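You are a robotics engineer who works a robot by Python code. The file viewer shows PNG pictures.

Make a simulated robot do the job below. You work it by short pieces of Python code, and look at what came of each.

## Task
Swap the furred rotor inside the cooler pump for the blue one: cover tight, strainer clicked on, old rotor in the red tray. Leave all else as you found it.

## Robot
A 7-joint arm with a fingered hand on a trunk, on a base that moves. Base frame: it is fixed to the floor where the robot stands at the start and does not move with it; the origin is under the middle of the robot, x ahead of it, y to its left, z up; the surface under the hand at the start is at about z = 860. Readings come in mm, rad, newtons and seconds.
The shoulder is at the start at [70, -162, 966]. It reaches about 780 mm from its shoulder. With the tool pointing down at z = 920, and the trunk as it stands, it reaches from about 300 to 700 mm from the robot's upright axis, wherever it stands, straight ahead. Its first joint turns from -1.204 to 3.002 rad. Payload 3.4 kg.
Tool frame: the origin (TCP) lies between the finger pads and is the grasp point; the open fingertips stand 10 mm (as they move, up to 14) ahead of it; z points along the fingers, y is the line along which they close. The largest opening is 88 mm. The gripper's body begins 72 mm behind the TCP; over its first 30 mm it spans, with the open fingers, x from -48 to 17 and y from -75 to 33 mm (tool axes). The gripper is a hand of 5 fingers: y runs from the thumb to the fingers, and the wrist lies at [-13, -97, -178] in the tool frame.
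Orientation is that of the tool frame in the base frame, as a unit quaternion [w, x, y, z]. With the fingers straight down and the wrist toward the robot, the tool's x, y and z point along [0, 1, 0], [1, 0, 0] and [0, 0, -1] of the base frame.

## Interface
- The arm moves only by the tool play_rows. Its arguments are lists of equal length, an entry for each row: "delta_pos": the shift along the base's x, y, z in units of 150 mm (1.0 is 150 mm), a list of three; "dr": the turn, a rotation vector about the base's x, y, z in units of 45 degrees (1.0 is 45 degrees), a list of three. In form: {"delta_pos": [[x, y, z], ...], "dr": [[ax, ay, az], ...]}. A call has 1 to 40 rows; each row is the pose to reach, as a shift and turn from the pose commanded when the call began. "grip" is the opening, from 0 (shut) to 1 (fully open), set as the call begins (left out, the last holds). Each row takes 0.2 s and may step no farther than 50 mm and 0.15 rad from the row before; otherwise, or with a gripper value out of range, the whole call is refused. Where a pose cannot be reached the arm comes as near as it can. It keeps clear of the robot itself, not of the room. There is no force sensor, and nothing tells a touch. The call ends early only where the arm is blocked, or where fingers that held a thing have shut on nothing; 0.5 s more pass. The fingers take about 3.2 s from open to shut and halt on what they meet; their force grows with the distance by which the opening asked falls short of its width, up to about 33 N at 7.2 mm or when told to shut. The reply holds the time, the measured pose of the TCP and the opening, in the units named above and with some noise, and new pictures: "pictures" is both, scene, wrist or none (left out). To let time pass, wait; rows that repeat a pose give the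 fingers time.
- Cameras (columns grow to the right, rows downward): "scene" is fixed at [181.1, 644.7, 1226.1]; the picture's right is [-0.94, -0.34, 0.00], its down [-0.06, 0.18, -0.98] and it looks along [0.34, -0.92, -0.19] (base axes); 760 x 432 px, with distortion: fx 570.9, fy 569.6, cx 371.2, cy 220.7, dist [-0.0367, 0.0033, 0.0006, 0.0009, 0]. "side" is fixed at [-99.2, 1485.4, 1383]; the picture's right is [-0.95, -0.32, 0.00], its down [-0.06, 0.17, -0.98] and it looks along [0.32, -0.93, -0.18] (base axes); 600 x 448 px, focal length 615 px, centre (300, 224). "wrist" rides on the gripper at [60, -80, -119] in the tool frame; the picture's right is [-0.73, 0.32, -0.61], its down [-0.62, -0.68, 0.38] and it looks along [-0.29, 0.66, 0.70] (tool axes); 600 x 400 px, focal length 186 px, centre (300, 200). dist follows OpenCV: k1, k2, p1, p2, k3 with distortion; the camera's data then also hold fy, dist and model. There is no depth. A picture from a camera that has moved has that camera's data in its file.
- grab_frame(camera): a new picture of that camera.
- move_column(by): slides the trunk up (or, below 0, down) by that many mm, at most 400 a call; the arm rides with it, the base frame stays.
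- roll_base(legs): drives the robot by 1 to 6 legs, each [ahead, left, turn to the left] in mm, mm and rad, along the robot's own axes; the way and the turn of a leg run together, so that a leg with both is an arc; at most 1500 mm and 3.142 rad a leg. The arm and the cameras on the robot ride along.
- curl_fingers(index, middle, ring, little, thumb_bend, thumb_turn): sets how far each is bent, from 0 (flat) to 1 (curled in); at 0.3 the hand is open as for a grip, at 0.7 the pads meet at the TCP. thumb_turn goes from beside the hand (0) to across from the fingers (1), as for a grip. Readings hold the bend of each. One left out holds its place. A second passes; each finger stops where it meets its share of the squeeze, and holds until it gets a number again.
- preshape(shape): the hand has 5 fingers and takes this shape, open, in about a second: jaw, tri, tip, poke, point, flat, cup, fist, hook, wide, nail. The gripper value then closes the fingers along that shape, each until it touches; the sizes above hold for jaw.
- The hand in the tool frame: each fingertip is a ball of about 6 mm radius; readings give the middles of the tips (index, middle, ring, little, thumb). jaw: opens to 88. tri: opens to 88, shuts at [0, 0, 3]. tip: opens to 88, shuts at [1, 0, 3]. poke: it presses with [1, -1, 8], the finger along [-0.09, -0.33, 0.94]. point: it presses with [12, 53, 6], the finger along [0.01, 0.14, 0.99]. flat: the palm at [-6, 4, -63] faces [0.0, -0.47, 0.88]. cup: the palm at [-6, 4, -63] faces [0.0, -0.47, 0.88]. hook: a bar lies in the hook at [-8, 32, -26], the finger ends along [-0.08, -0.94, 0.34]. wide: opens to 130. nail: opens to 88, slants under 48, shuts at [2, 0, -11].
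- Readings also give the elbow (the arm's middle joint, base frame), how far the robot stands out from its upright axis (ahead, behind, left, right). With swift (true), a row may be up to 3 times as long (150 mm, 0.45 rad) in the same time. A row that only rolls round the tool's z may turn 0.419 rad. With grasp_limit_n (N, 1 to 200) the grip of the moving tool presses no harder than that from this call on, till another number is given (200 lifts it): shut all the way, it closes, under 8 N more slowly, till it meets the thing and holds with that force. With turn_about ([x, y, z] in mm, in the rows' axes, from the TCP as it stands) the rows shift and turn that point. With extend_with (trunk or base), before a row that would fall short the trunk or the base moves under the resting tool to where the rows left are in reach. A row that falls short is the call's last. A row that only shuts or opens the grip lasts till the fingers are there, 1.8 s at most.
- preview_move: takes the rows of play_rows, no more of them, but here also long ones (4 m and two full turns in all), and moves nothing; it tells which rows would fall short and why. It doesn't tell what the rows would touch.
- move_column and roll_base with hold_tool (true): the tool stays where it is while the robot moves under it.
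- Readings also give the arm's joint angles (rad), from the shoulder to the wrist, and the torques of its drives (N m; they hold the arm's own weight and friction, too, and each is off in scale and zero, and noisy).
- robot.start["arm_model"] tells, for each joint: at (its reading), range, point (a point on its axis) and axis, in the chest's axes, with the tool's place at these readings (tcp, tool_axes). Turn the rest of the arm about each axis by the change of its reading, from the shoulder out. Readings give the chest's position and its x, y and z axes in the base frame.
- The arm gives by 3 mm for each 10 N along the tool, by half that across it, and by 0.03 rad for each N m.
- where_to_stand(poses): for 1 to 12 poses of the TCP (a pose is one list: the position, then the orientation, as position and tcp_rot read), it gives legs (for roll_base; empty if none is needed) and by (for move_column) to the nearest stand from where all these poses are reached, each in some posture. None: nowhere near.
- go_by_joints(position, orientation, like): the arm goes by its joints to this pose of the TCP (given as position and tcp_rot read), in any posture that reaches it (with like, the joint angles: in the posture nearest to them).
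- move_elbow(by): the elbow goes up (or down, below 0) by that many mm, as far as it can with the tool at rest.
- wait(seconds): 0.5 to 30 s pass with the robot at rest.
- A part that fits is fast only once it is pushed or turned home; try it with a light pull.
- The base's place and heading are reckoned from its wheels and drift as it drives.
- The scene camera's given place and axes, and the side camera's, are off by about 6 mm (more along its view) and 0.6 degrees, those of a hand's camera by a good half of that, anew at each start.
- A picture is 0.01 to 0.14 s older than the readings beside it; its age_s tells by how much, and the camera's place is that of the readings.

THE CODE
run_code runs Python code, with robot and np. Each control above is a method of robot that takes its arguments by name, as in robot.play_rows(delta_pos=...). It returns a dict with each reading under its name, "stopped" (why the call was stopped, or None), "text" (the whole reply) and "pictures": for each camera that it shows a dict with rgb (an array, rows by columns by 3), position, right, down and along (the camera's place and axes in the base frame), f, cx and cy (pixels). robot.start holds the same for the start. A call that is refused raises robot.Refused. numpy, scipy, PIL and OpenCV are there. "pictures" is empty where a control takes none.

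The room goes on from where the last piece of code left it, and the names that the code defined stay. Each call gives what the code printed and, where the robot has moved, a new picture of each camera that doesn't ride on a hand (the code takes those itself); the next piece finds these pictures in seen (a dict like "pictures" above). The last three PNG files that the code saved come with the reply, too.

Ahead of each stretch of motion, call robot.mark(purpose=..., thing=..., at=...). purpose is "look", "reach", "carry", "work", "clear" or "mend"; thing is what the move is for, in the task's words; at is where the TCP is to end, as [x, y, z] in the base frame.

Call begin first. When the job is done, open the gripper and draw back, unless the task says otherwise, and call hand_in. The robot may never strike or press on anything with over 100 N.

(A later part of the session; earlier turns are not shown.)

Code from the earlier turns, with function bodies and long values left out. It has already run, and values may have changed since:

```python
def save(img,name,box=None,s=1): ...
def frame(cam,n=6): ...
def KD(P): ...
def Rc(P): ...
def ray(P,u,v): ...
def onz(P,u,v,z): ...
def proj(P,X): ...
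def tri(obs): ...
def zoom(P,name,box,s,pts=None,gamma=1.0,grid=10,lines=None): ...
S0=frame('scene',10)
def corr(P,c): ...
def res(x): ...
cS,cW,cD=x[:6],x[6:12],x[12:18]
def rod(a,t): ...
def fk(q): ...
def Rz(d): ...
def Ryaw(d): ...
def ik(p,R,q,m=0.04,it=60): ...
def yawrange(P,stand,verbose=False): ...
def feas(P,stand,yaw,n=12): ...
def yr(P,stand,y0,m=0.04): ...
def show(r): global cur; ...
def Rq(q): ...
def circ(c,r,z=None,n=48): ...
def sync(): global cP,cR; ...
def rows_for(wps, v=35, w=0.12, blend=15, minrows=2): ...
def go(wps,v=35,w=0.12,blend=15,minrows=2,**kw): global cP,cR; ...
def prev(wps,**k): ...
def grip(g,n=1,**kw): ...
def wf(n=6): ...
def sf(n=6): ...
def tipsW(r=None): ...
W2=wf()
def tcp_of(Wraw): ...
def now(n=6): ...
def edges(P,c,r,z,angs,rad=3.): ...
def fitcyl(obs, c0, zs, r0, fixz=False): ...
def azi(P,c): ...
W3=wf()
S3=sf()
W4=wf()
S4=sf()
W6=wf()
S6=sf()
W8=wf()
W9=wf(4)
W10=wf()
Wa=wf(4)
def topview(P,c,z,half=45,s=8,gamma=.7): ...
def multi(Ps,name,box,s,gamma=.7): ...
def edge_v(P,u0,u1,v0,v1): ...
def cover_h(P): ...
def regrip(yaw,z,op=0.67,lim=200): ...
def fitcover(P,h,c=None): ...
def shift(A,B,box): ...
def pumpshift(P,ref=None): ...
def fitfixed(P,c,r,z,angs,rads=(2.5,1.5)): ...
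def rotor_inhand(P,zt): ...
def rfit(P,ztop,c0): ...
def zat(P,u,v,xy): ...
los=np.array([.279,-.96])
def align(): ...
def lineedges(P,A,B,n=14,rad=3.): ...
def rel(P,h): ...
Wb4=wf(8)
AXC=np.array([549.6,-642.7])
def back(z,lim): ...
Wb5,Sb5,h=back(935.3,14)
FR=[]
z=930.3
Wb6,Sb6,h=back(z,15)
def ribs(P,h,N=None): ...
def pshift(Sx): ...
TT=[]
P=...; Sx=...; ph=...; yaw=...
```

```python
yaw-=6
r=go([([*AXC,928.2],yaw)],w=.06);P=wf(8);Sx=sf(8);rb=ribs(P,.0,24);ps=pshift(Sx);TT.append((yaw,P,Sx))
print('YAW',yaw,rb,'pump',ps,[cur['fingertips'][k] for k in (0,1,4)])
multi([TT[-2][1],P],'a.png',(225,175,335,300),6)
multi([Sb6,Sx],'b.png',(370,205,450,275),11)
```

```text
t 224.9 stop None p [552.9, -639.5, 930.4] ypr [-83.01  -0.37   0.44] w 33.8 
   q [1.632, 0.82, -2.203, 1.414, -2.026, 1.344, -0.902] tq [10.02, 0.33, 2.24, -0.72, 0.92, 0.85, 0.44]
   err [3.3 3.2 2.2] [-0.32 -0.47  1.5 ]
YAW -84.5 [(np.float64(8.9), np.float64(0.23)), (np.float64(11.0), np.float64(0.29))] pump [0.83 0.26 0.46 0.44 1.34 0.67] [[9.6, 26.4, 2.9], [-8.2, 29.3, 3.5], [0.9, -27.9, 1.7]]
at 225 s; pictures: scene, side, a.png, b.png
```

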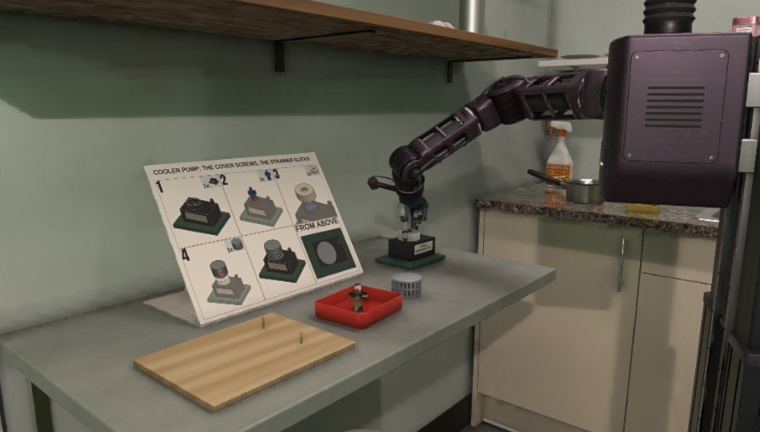

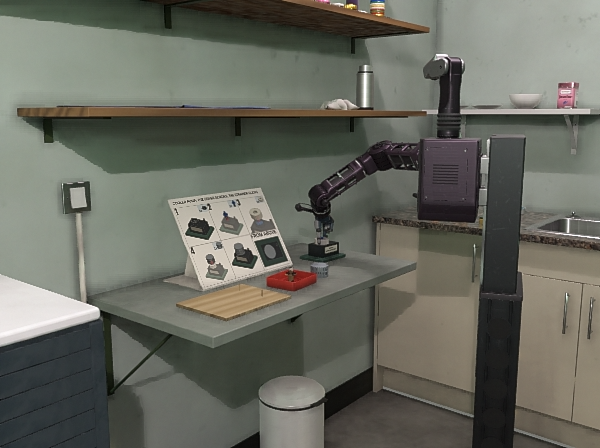

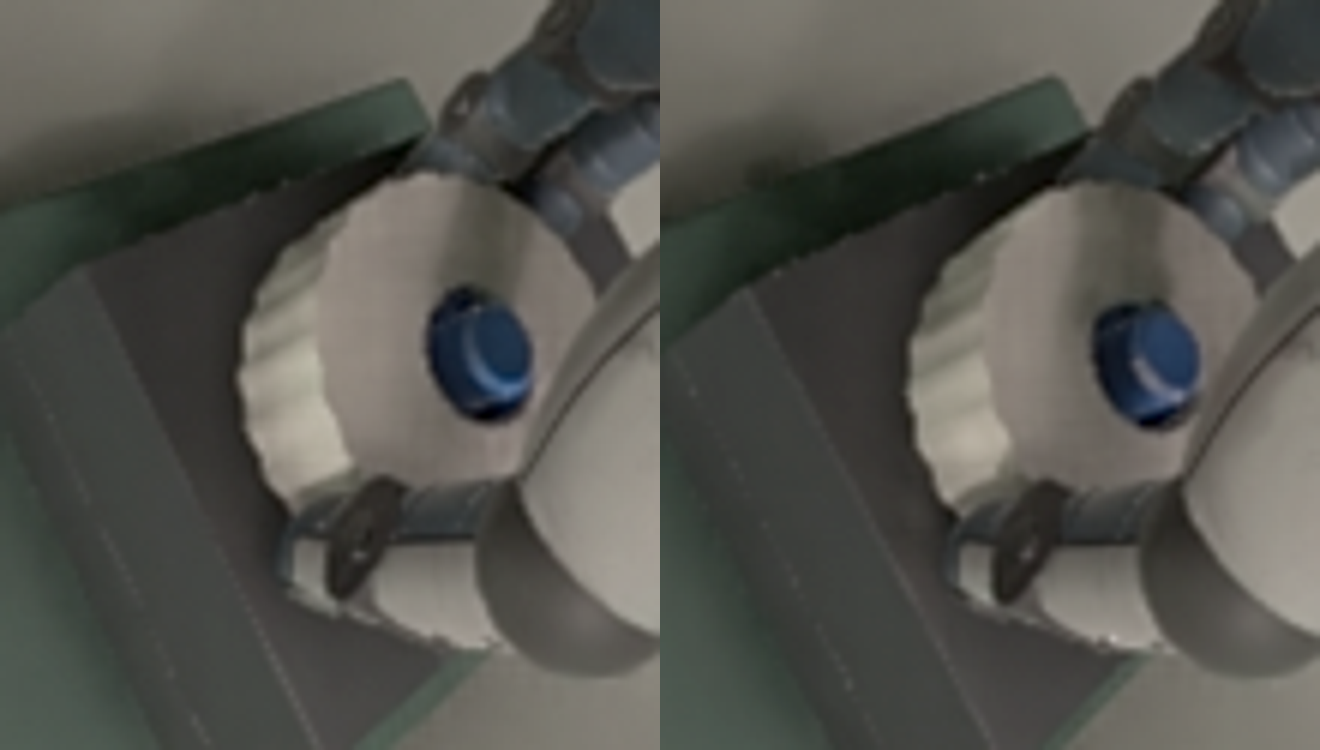

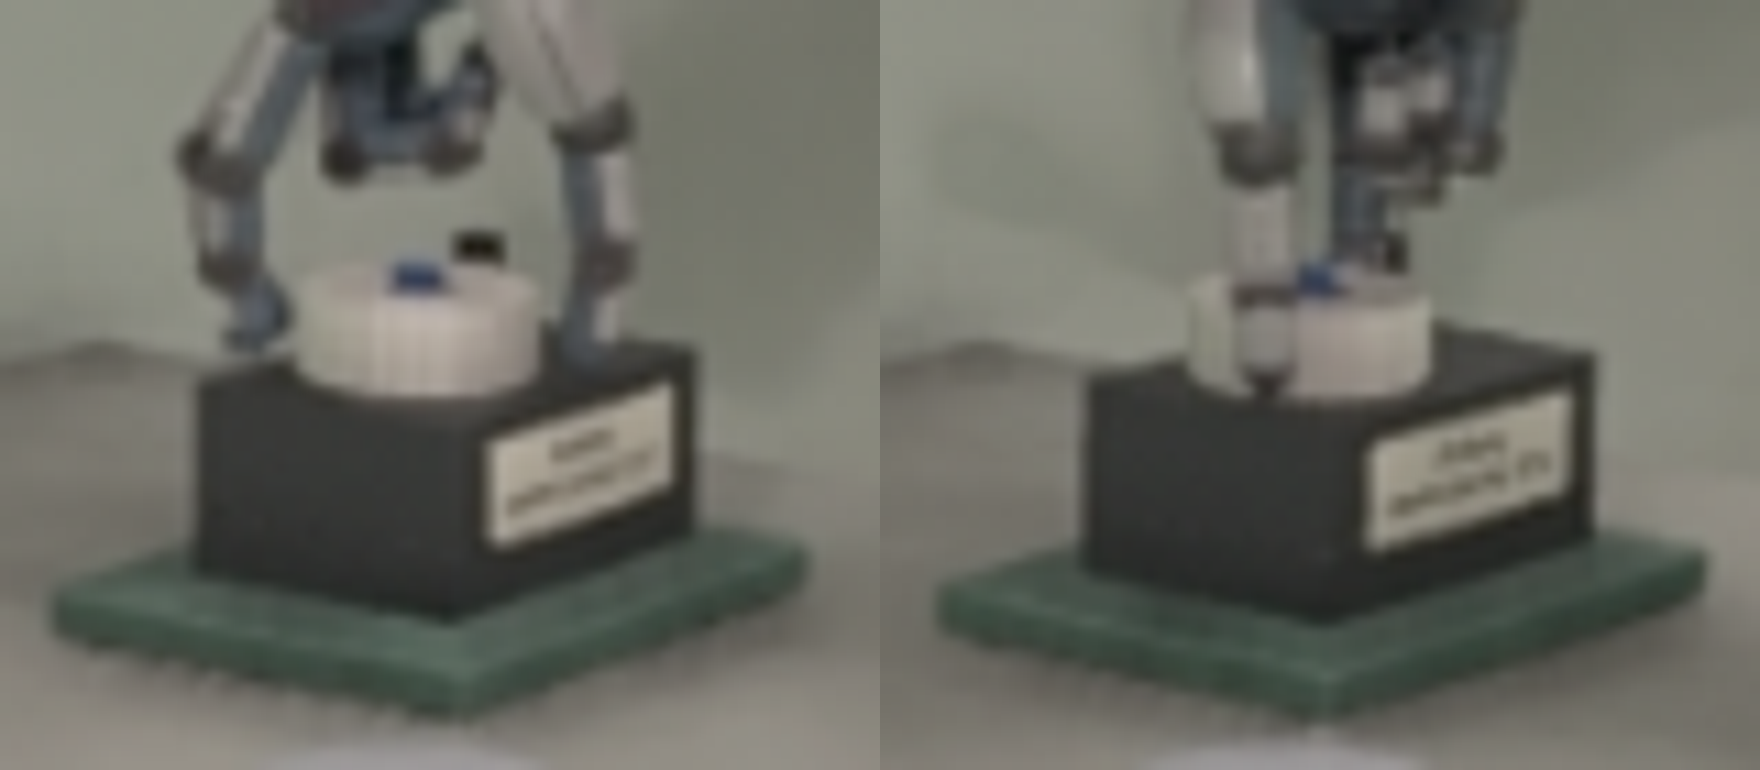

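```python
robot.mark(purpose='clear',thing='cover',at=[548,-642,958])
go([([548.5,-642,930.5],-83)],minrows=3,grip=.69);p1,R1=now()
Wc1=wf(8);f1=fitcover(Wc1,0,np.array([548,-642.]));print(f1,ribs(Wc1,0,24))
go([([548.5,-642,948],-80),([548,-642,958],-62)],v=16,w=.13,blend=10);p2,R2=now()
Wc2=wf(8);Sc2=sf(12);f2=fitcover(Wc2,0,f1[0][:2]);print(f2,'h',cover_h(Sc2))
for f,R in ((f1,R1),(f2,R2)): print('axis',f[0][:2]-(R@[-.3,1,0])[:2])
print('cover shift px',shift(S6,Sc2,(393,234,421,243)))
multi([W10,Wc2],'a.png',(225,175,335,300),6)
multi([S6,Sc2],'b.png',(380,205,440,265),14)
```

```text
t 226.0 stop None p [549.5, -640.4, 932.8] ypr [-82.89   0.12  -0.11] w 60.0 
   q [1.637, 0.826, -2.203, 1.422, -2.019, 1.349, -0.911] tq [11.5, 0.35, 3.07, -1.14, -0.46, 0.27, -0.03]
   err [1.  1.6 2.3] [0.11 0.12 0.11]
now [ 548.98 -640.67  931.82] [-82.9   -0.11  -0.08] err [0.48 1.33 1.32]
(array([ 546.85, -645.41,   26.08]), np.float64(0.2)) [(np.float64(10.2), np.float64(0.25)), (np.float64(11.9), np.float64(0.27))]
t 227.7 stop None p [547.7, -641.2, 958.2] ypr [-61.98   0.03  -0.11] w 58.8 
   q [1.744, 0.963, -2.231, 1.613, -2.169, 1.227, -1.161] tq [10.78, -1.17, 3.85, -0.44, -0.35, 0.1, -0.02]
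   err [-0.3  0.8  0.2] [-0.03  0.11  0.02]
now [ 546.84 -641.7   956.86] [-62.2    0.01  -0.09] err [-1.16  0.3  -1.14]
(array([ 546.89, -643.72,   25.93]), np.float64(0.15)) h -0.12203164396714783
axis [ 547.02 -644.38]
axis [ 546.69 -642.69]
cover shift px [1.33 0.05]
at 228 s; pictures: scene, side, a.png, b.png
```

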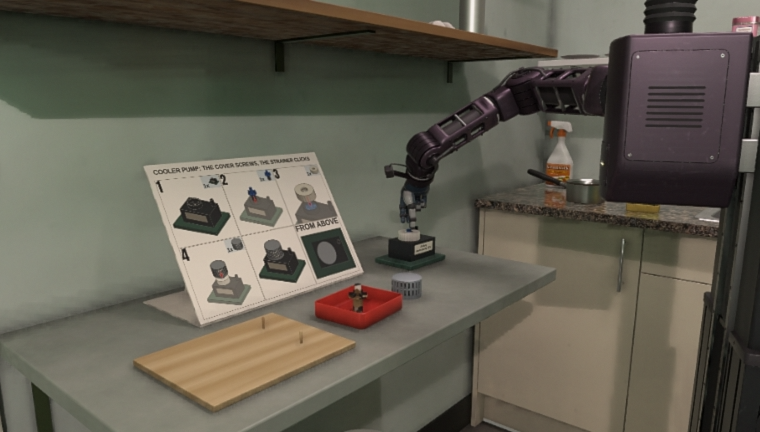

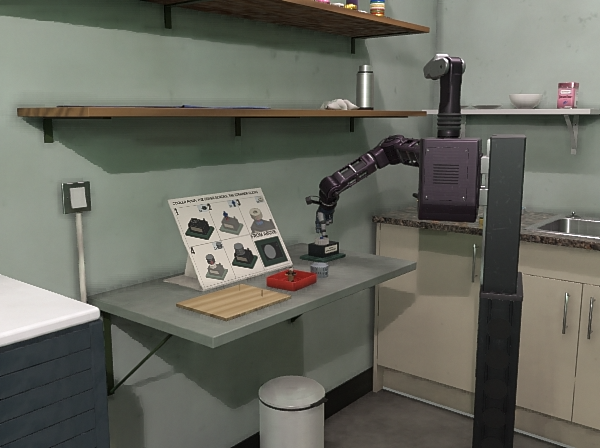

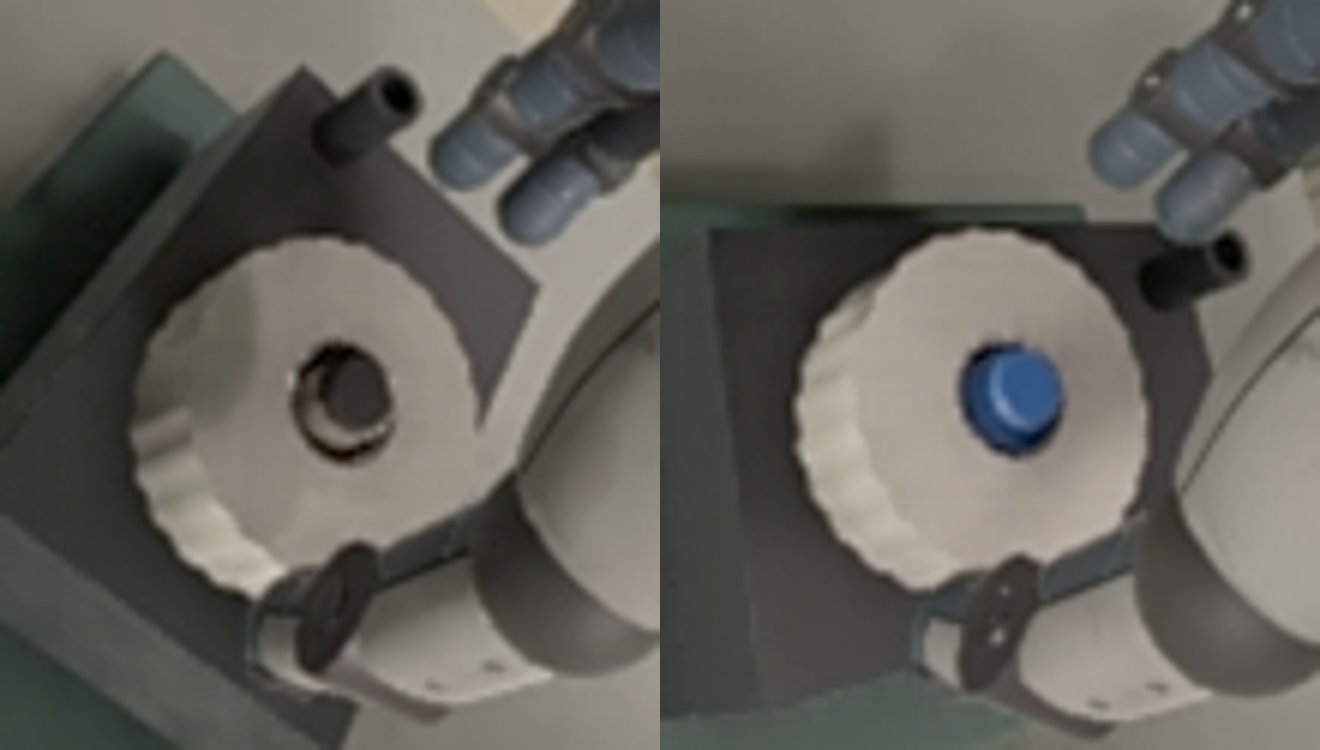

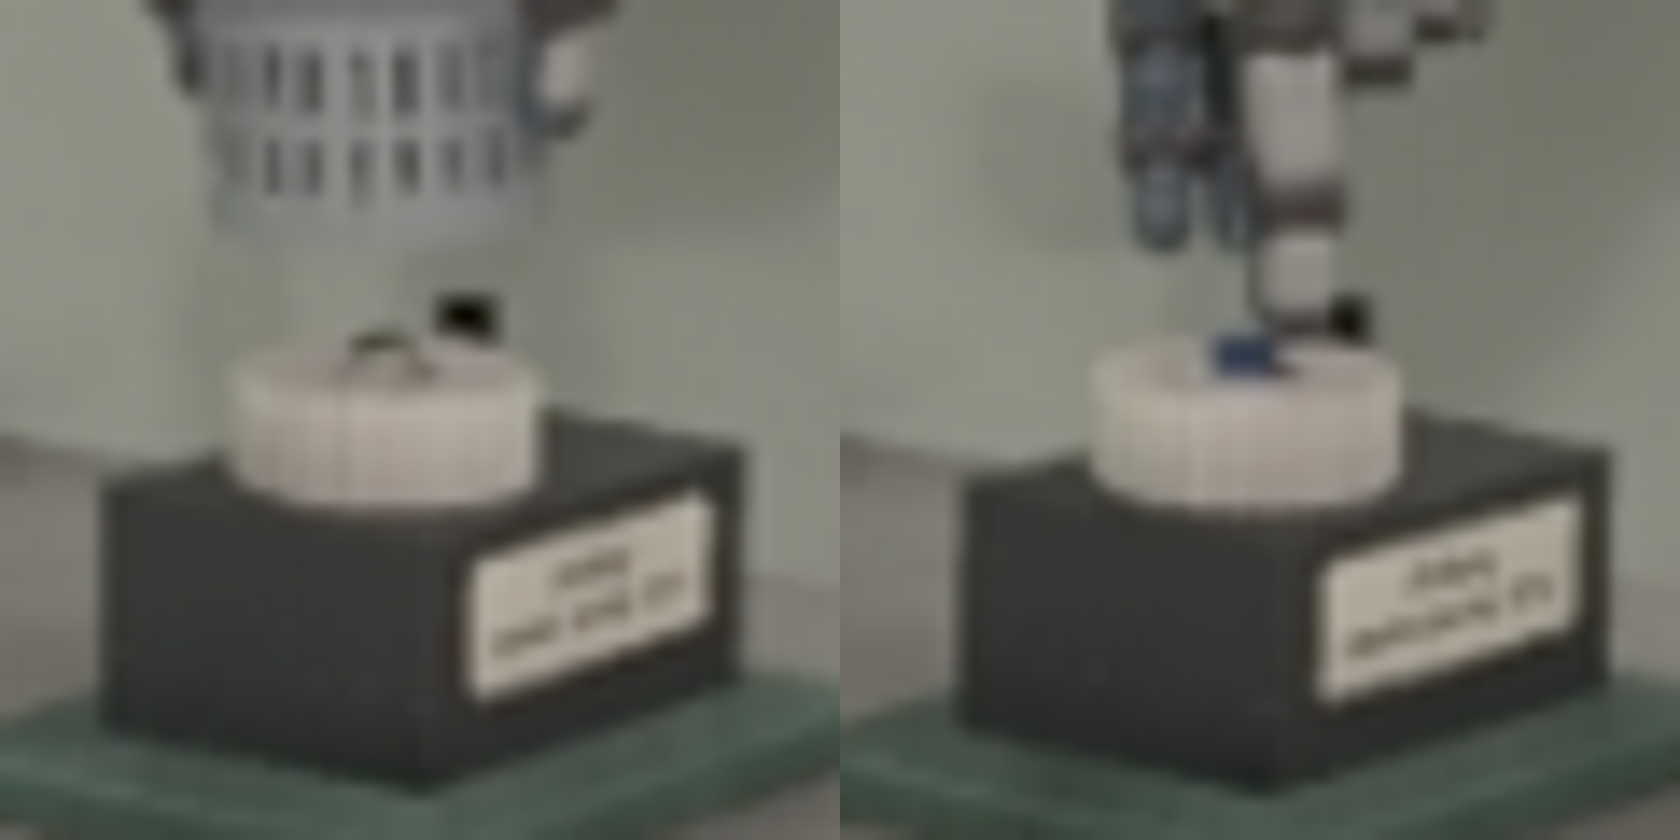

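```python
AXC=np.array([547.3,-643.4]);PS=np.array([481.5,-405.8])
robot.mark(purpose='reach',thing='strainer',at=[*PS,885])
go([([510,-520,965],-35),([*PS,945],-20),([*PS,918],-20)],v=32,blend=25,grip=0.88);p,R=now()
def fitstr(P,z0,c):
    for rad in (3,1.8):
        a=azi(P,c);o=[(P,0,edges(P,c,29.8,z0+38,a+180+np.arange(15,90,4),rad)),(P,1,edges(P,c,29.8,z0,a+np.arange(-68,25,4),rad))]
        x,e=fitcyl(o,c,[z0+38,z0],29.8,True);c=x[:2]
    pp,RR=tcp_of(corr(P,-cW));return x,round(e,2),(RR.T@np.r_[c-pp[:2],0])[:2]
Wd1=wf(8)
print('ref',fitstr(W3,916.4,np.array([551,-642.])),fitstr(W4,916.4,np.array([551,-642.])))
for z0 in (857,858.5,860):print(z0,fitstr(Wd1,z0,PS),fitstr(W8,z0,PS))
multi([W9,Wd1],'a.png',(215,175,345,300),6)
```

```text
t 230.3 stop None p [481.4, -405.9, 918.2] ypr [-20.11   0.19   0.13] w 75.3 
   q [1.599, 0.675, -2.227, 2.101, -2.548, 1.299, -1.004] tq [10.04, 0.29, 3.48, 0.87, -0.39, 0.31, 0.09]
   err [-0.1 -0.1  0.2] [ 0.19  0.13 -0.11]
now [ 479.83 -406.34  917.57] [-20.23   0.03   0.16] err [-1.67 -0.54 -0.43]
ref (array([ 551.47, -641.99,   29.88]), np.float64(0.13), array([0.66, 1.14])) (array([ 551.8 , -642.65,   30.21]), np.float64(0.11), array([0.48, 1.41]))
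857 (array([ 482.16, -406.28,   30.05]), np.float64(0.13), array([0.87, 2.17])) (array([ 482.89, -407.35,   30.6 ]), np.float64(0.12), array([1.89, 1.58]))
858.5 (array([ 481.68, -405.42,   29.64]), np.float64(0.13), array([1.51, 1.42])) (array([ 482.27, -406.28,   30.08]), np.float64(0.11), array([2.69, 0.62]))
860 (array([ 481.14, -404.56,   29.23]), np.float64(0.11), array([2.13, 0.62])) (array([ 481.68, -405.26,   29.58]), np.float64(0.11), array([ 3.45, -0.28]))
at 230 s; pictures: scene, side, a.png
```

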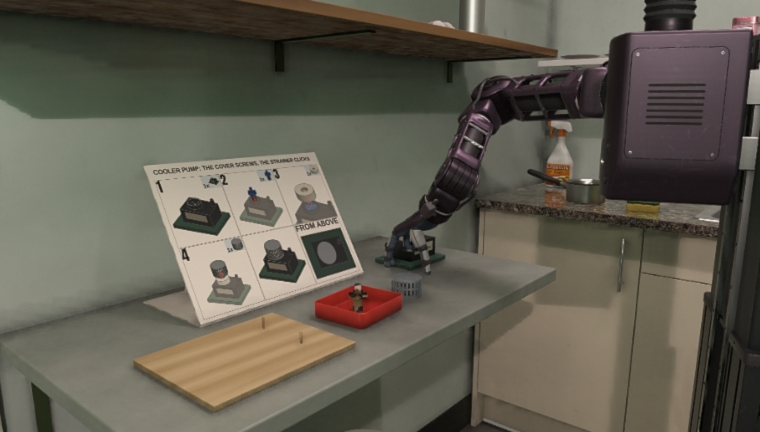

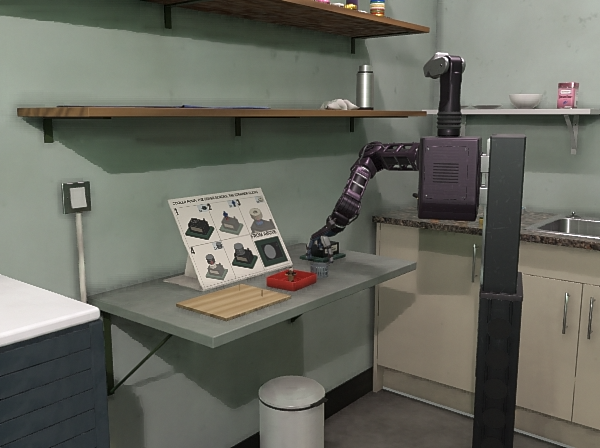

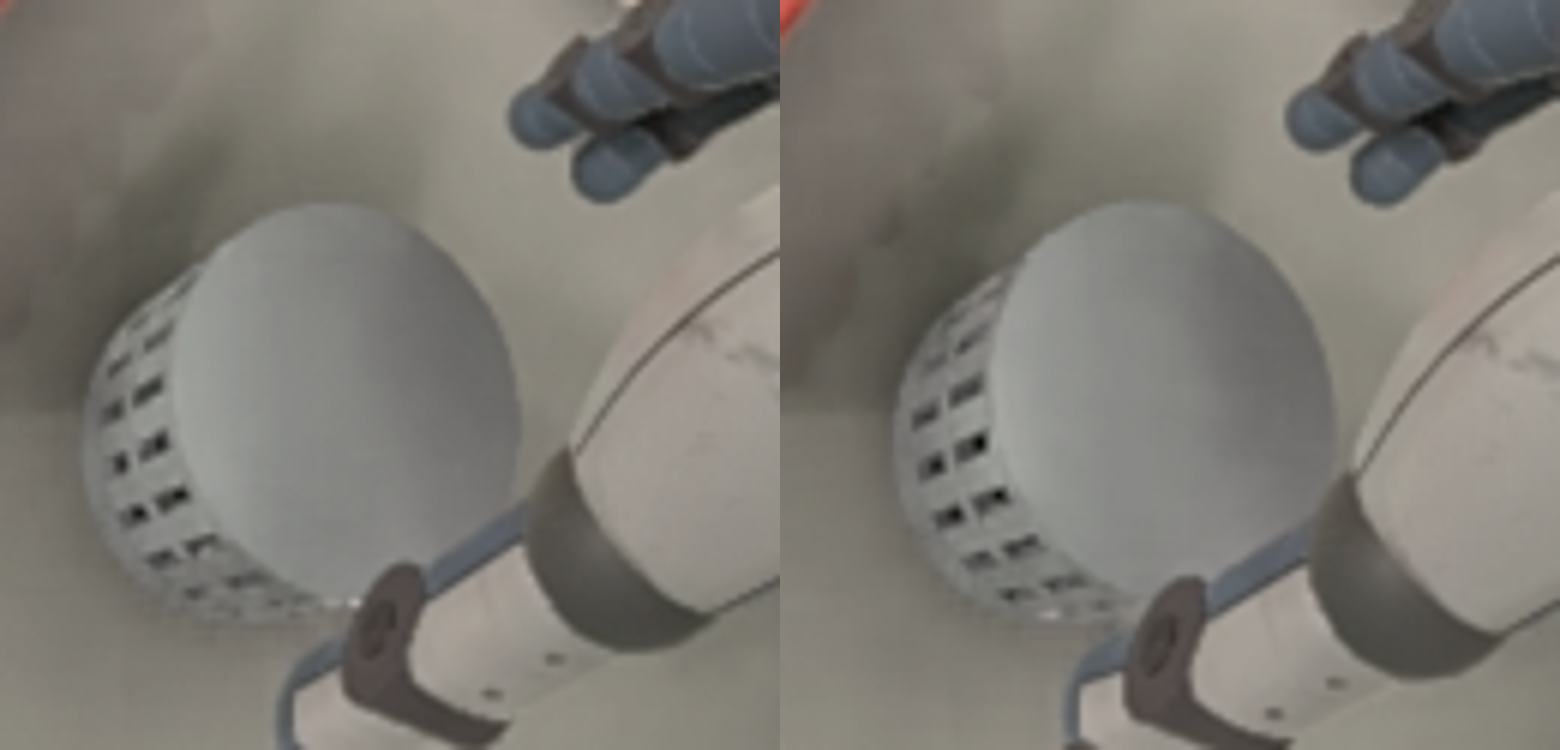

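```python
PS=PS+[1.0,0.8]
go([([*PS,885],-20)],v=14);now()
grip(0.0,grasp_limit_n=13);Wd2=wf(6);print(fitstr(Wd2,858.5,PS))
robot.mark(purpose='carry',thing='strainer',at=[*AXC,943])
go([([*PS,935],-20),([520,-550,985],-20),([*AXC,985],-20),([*AXC,972],-20)],v=28,blend=20);print(cur['fingertips']);p,R=now()
Wd3=wf(10);Sd3=sf(12)
print(fitstr(Wd3,p[2]-26.3,AXC));cc=fitfixed(Wd3,AXC,25.8,916.6,np.arange(-45,50,3));print('cover',cc[0],cc[2])
multi([W4,Wd2,Wd3],'a.png',(225,175,335,300),6)
zoom(Sd3,'b.png',(380,195,435,250),16,gamma=.7,grid=5)
```

```text
t 231.5 stop None p [483.8, -403.6, 884.9] ypr [-20.11   0.19   0.13] w 75.3 
   q [1.511, 0.642, -2.238, 2.021, -2.616, 1.267, -0.974] tq [10.41, 0.11, 3.36, 0.69, -0.37, 0.22, 0.08]
   err [ 1.3  1.4 -0.1] [ 0.19  0.13 -0.11]
now [ 481.55 -406.12  884.95] [-20.19   0.05   0.05] err [-0.95 -1.12 -0.05]
t 233.2 stop None p [483.6, -403.7, 885.0] ypr [-20.11   0.28   0.2 ] w 51.2 
   q [1.511, 0.644, -2.238, 2.023, -2.616, 1.267, -0.974] tq [10.56, 0.23, 3.72, 0.6, -0.35, 0.26, -0.02]
   tips [[7.9, 32.7, 3.6], [-7.4, 32.5, 3.1], [-20.8, -6.4, -51.8], [-30.8, -6.6, -55.6], [-0.3, -32.8, 1.9]] bend [0.45, 0.46, 0.99, 1.0, 0.48, 1.0]
(array([ 483.44, -407.93,   30.2 ]), np.float64(0.09), array([-0.91,  2.63]))
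t 236.3 stop None p [550.4, -642.9, 971.9] ypr [-19.95   0.07  -0.09] w 51.9 
   q [1.738, 1.196, -2.138, 1.689, -2.224, 0.805, -1.927] tq [8.56, -2.18, 4.8, -0.04, -0.31, -0.17, 0.09]
   err [ 3.1  0.5 -0.1] [-0.07  0.09  0.05]
[[6.5, 32.3, 3.5], [-7.4, 32.5, 3.1], [-22.4, -3.8, -54.9], [-30.9, -5.0, -58.7], [-0.3, -32.8, 1.9]]
now [ 549.28 -642.76  970.82] [-20.08  -0.13  -0.07] err [ 1.98  0.64 -1.18]
(array([ 549.38, -644.93,   31.16]), np.float64(0.17), array([-2.  ,  0.83]))
cover [ 548.07 -643.43] 0.09907497408979893
at 236 s; pictures: scene, side, a.png, b.png
```

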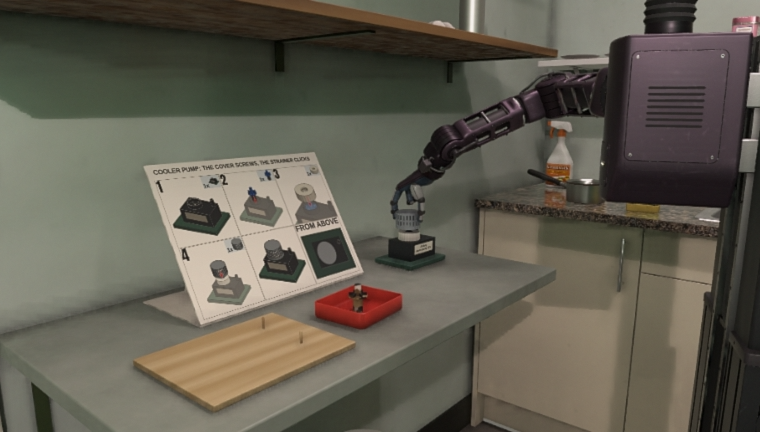

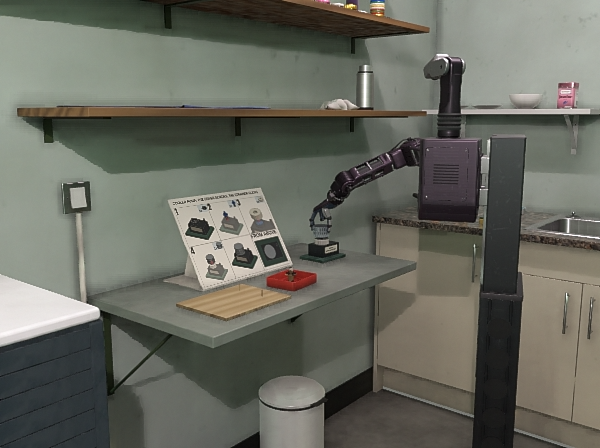

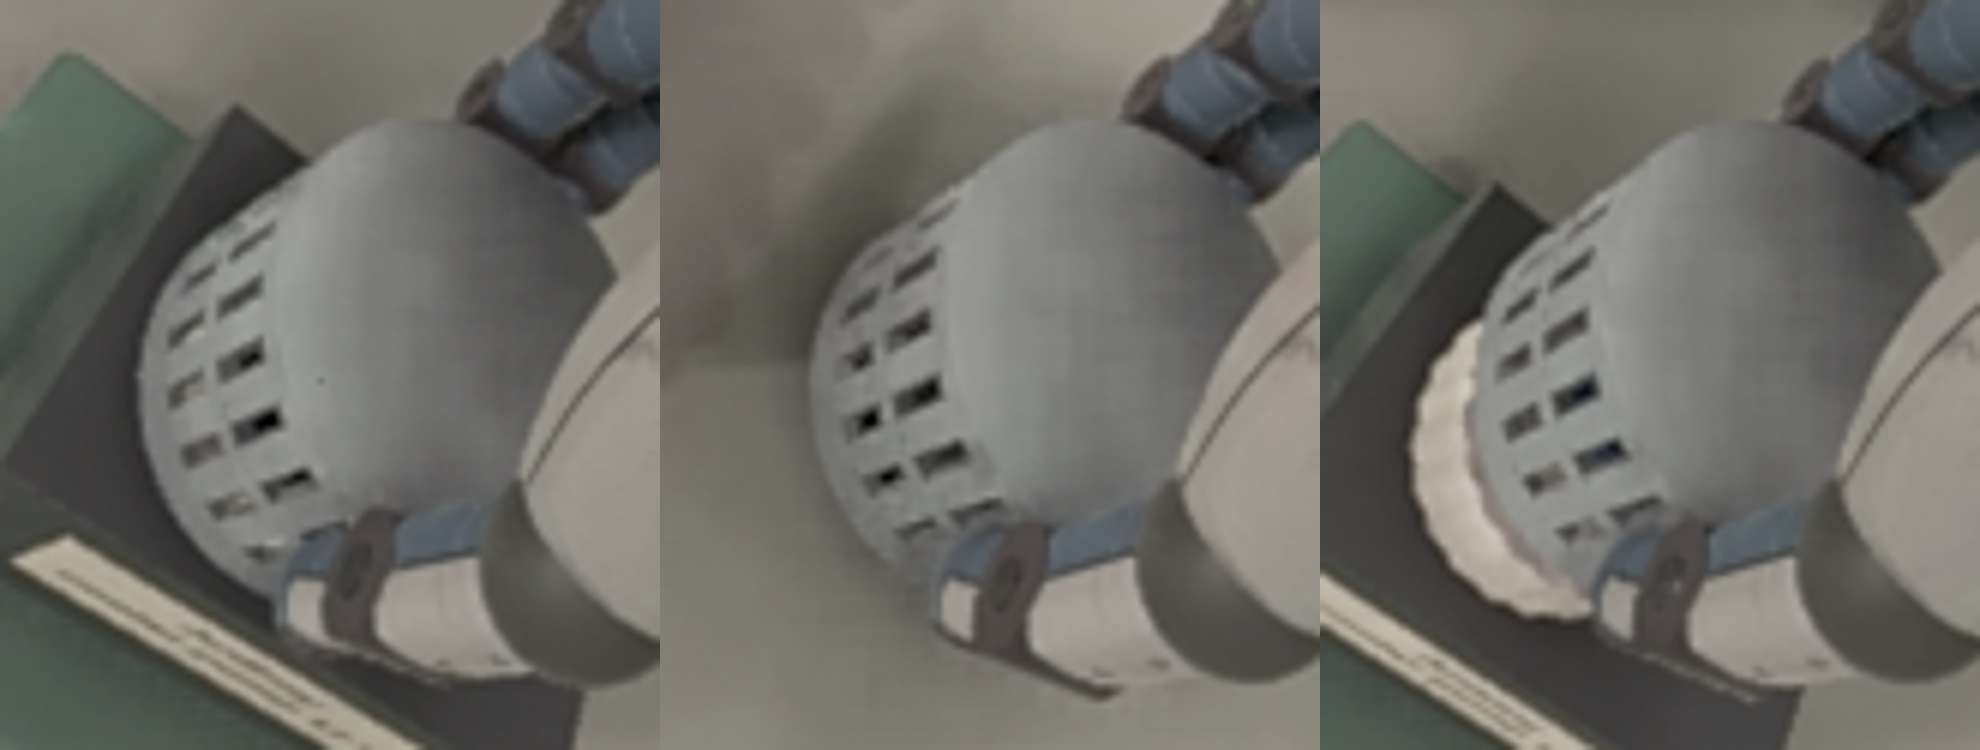

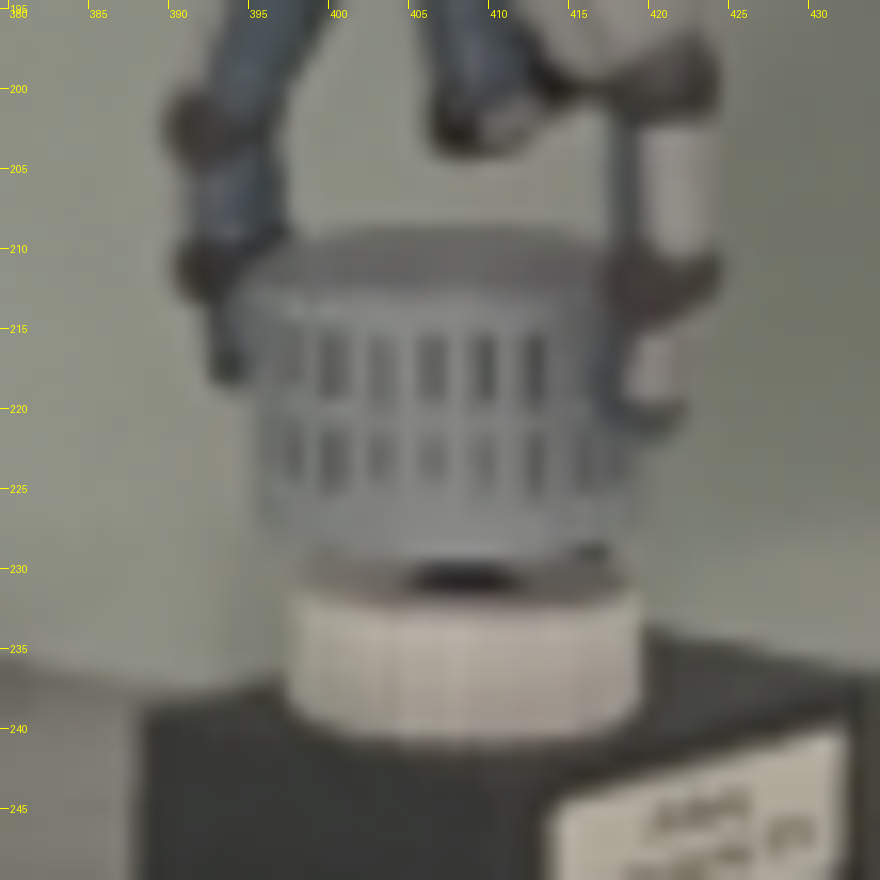

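```python
zb=zat(Sd3,408,229.6,AXC-29.8*los)-zat(S4,407,edge_v(S4,404,411,238,246),AXC-29.8*los)+916.4;print('zb',zb)
for nm,P,z0,c in [('W4',W4,916.4,[551.,-642]),('Wd2',Wd2,858.5,[483,-407.]),('Wd3',Wd3,944.5,[550,-644.5]),('Wd3',Wd3,zb,[550,-644.5])]:
    b=fitfixed(P,c,30,z0,np.arange(-66,25,3));t=fitfixed(P,c,30,z0+38,180+np.arange(15,90,3));pp,RR=tcp_of(corr(P,-cW))
    print(nm,'bottom',b[0],'top',t[0],'tool',(RR.T@np.r_[b[0]-pp[:2],0])[:2],(RR.T@np.r_[t[0]-pp[:2],0])[:2],b[2],t[2])
print('cover W6',fitfixed(W6,[550.6,-643],25.8,916.6,np.arange(-45,50,3))[0],'W2 strainer',fitfixed(W2,[550.6,-643],30,916.4,np.arange(-66,25,3))[0])
zoom(Wd3,'a.png',(225,175,335,300),8,gamma=.7,pts=np.vstack([b[1],t[1],cc[1]]))
```

```text
zb 944.4500517715137
W4 bottom [ 551.83 -642.35] top [ 551.97 -643.53] tool [0.78 1.34] [-0.29  1.87] 0.07807286936685287 0.13296588425479428
Wd2 bottom [ 483.4  -407.67] top [ 483.73 -408.29] tool [-0.68  2.51] [-1.15  3.03] 0.08485790447326735 0.21787951385330118
Wd3 bottom [ 549.   -643.49] top [ 551.46 -644.9 ] tool [-0.78 -0.02] [-1.26  2.77] 0.24250303682113383 0.15708767372042942
Wd3 bottom [ 549.02 -643.51] top [ 551.5 -644.9] tool [-0.8  0. ] [-1.25  2.81] 0.2425907814206152 0.15353607487438303
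cover W6 [ 550.39 -643.85] W2 strainer [ 550.83 -643.23]
at 236 s; pictures: a.png
```

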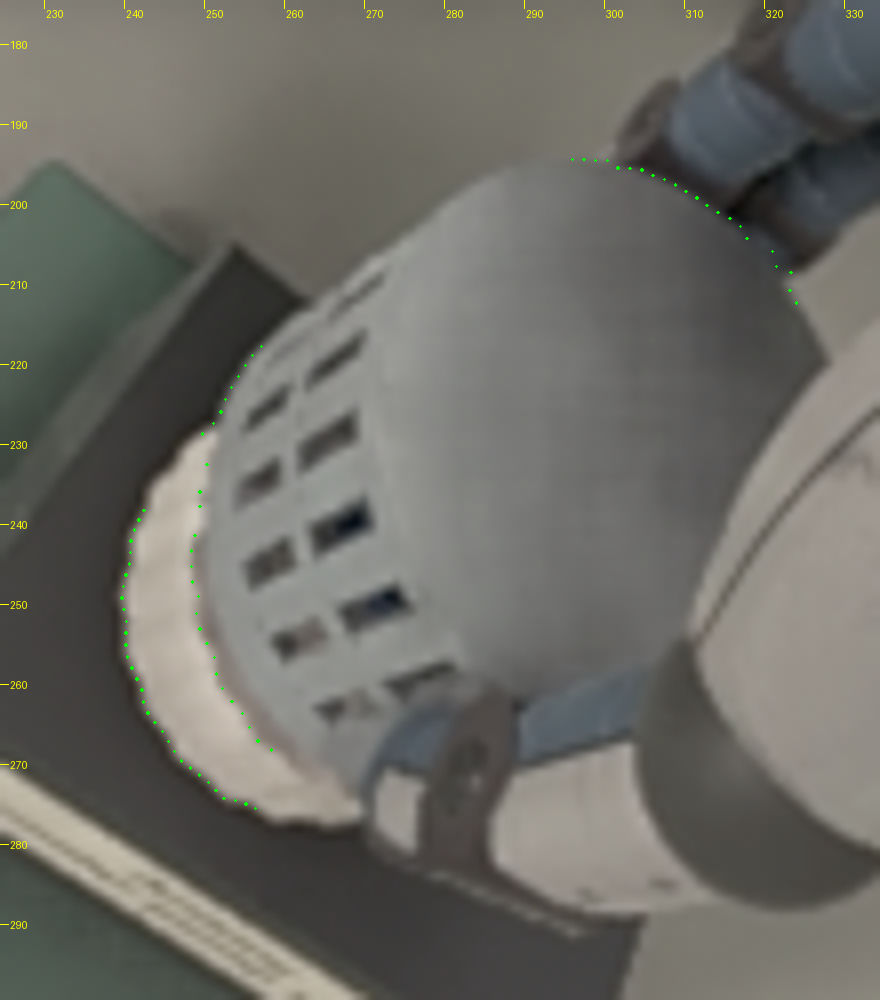

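```python
SC=AXC+[-2.3,2.0]
go([([*SC,964.5],-20)],v=3);p,R=now()
Wd4=wf(10);Sd4=sf(12);cc=fitfixed(Wd4,AXC,25.8,916.6,np.arange(-35,45,3))
print('cover',cc[0],'strainer',p[:2]+(R@[-1.5,2.5,0])[:2],'scene shift',shift(Sd3,Sd4,(398,213,415,226)))
multi([Wd3,Wd4],'a.png',(225,175,335,300),7)
zoom(Sd4,'b.png',(380,195,435,250),16,gamma=.7,grid=5)
```

```text
t 237.4 stop None p [546.2, -640.1, 964.8] ypr [-20.11  -0.03  -0.16] w 51.3 
   q [1.717, 1.197, -2.138, 1.7, -2.255, 0.799, -1.897] tq [8.31, -1.27, 4.87, -0.17, -0.33, -0.27, 0.1]
   err [1.2 1.3 0.3] [-0.16  0.03 -0.11]
now [ 545.42 -642.06  964.34] [-20.2   -0.1   -0.12] err [ 0.42 -0.66 -0.16]
cover [ 548.01 -644.68] strainer [ 547.25 -644.33] scene shift [1.19 3.17]
at 237 s; pictures: scene, side, a.png, b.png
```

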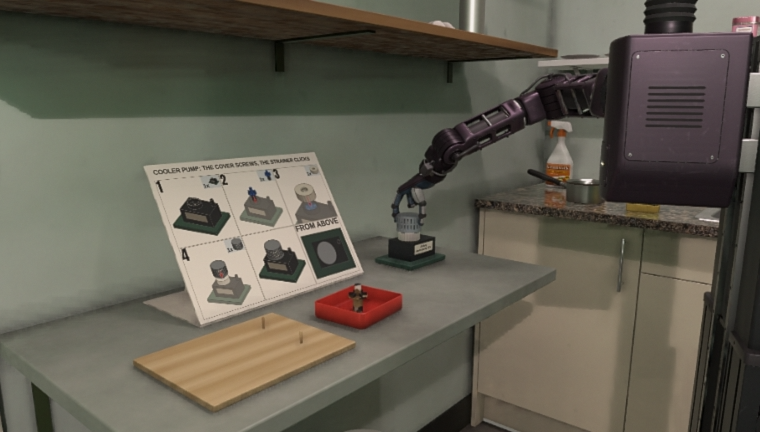

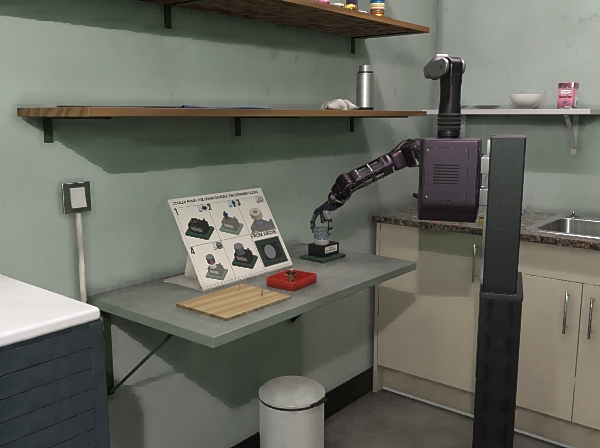

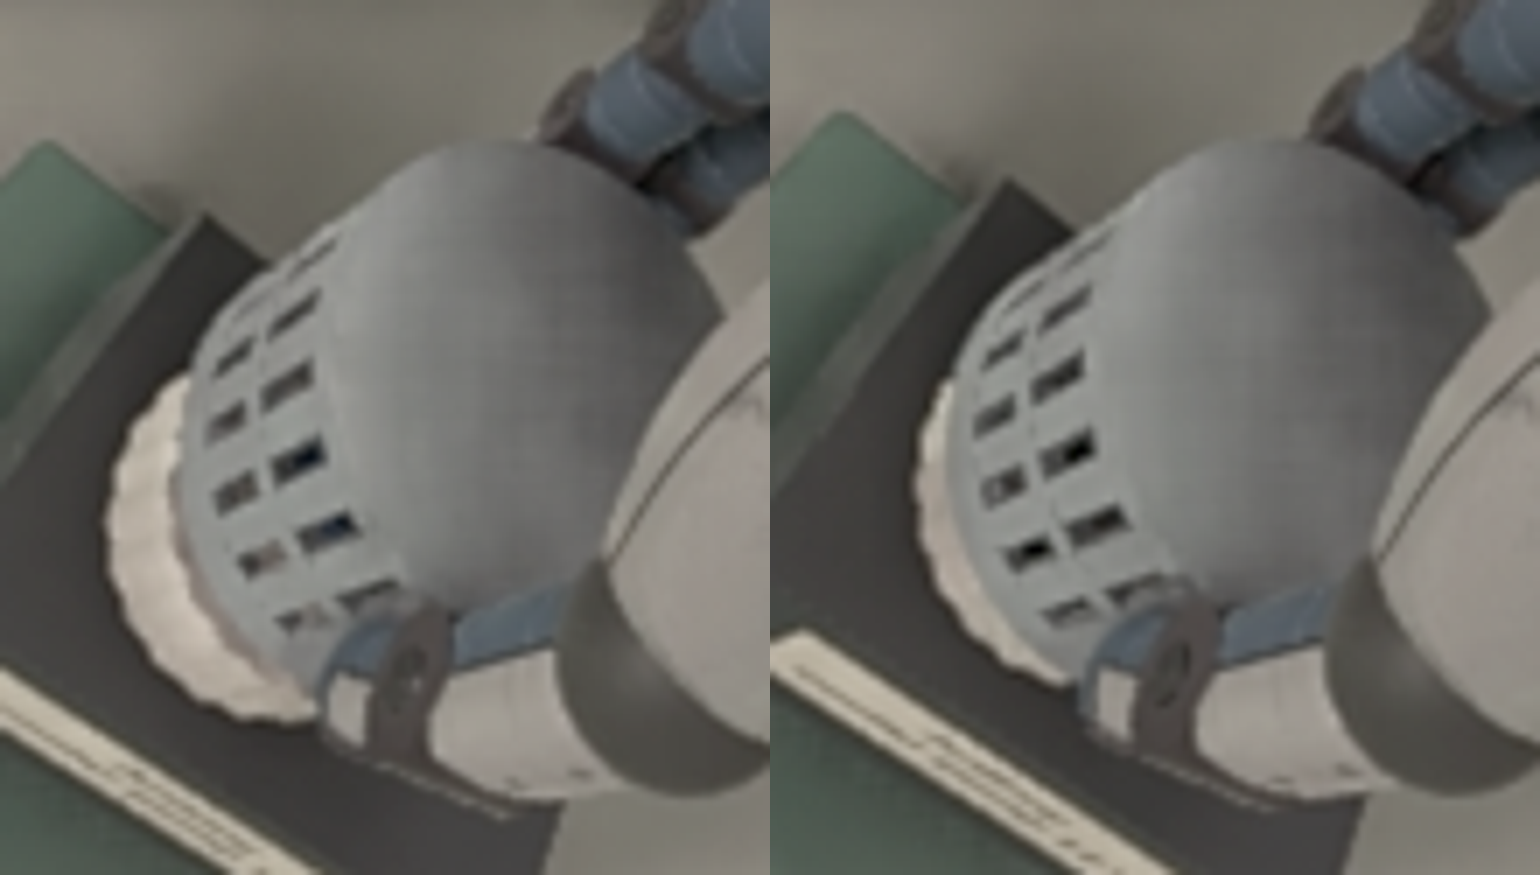

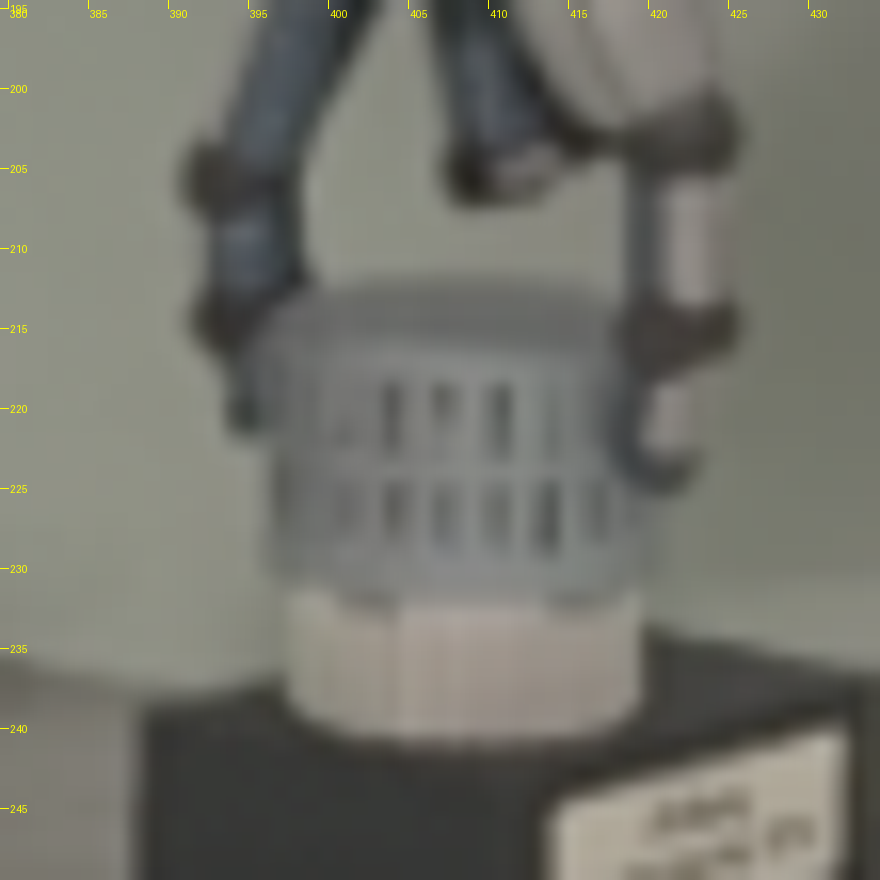

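```python
SC=SC+[0.7,0]
robot.mark(purpose='work',thing='strainer',at=[*SC,942])
go([([*SC,961],-20),([*SC,943],-20)],v=3.5,blend=2);print(cur['fingertips']);now()
Wd5=wf(8);Sd5=sf(12)
def str_h(P): return (edge_v(S4,404,411,237,246)-edge_v(P,405,412,237,246))*2.4
print('h',str_h(Sd5),str_h(S3),str_h(S0))
multi([W4,Wd4,Wd5],'a.png',(225,175,335,300),6)
multi([S4,Sd5],'b.png',(380,205,440,265),14)
```

```text
t 239.1 stop None p [547.1, -641.7, 943.8] ypr [-20.11  -0.12  -0.23] w 51.2 
   q [1.66, 1.178, -2.138, 1.67, -2.304, 0.757, -1.848] tq [7.06, -1.84, 3.61, 0.04, 0.08, -0.28, 0.05]
   err [ 1.4 -0.3  0.8] [-0.25 -0.04 -0.11]
[[6.7, 34.6, 4.8], [-7.4, 32.5, 3.1], [-22.4, -3.8, -54.9], [-30.9, -5.0, -58.7], [-0.3, -32.8, 1.9]]
now [ 546.38 -641.4   944.41] [-20.11  -0.17  -0.11] err [0.68 0.   1.41]
h 1.0895645462657513 0.17369201220049035 -0.3216242962199658
at 239 s; pictures: scene, side, a.png, b.png
```

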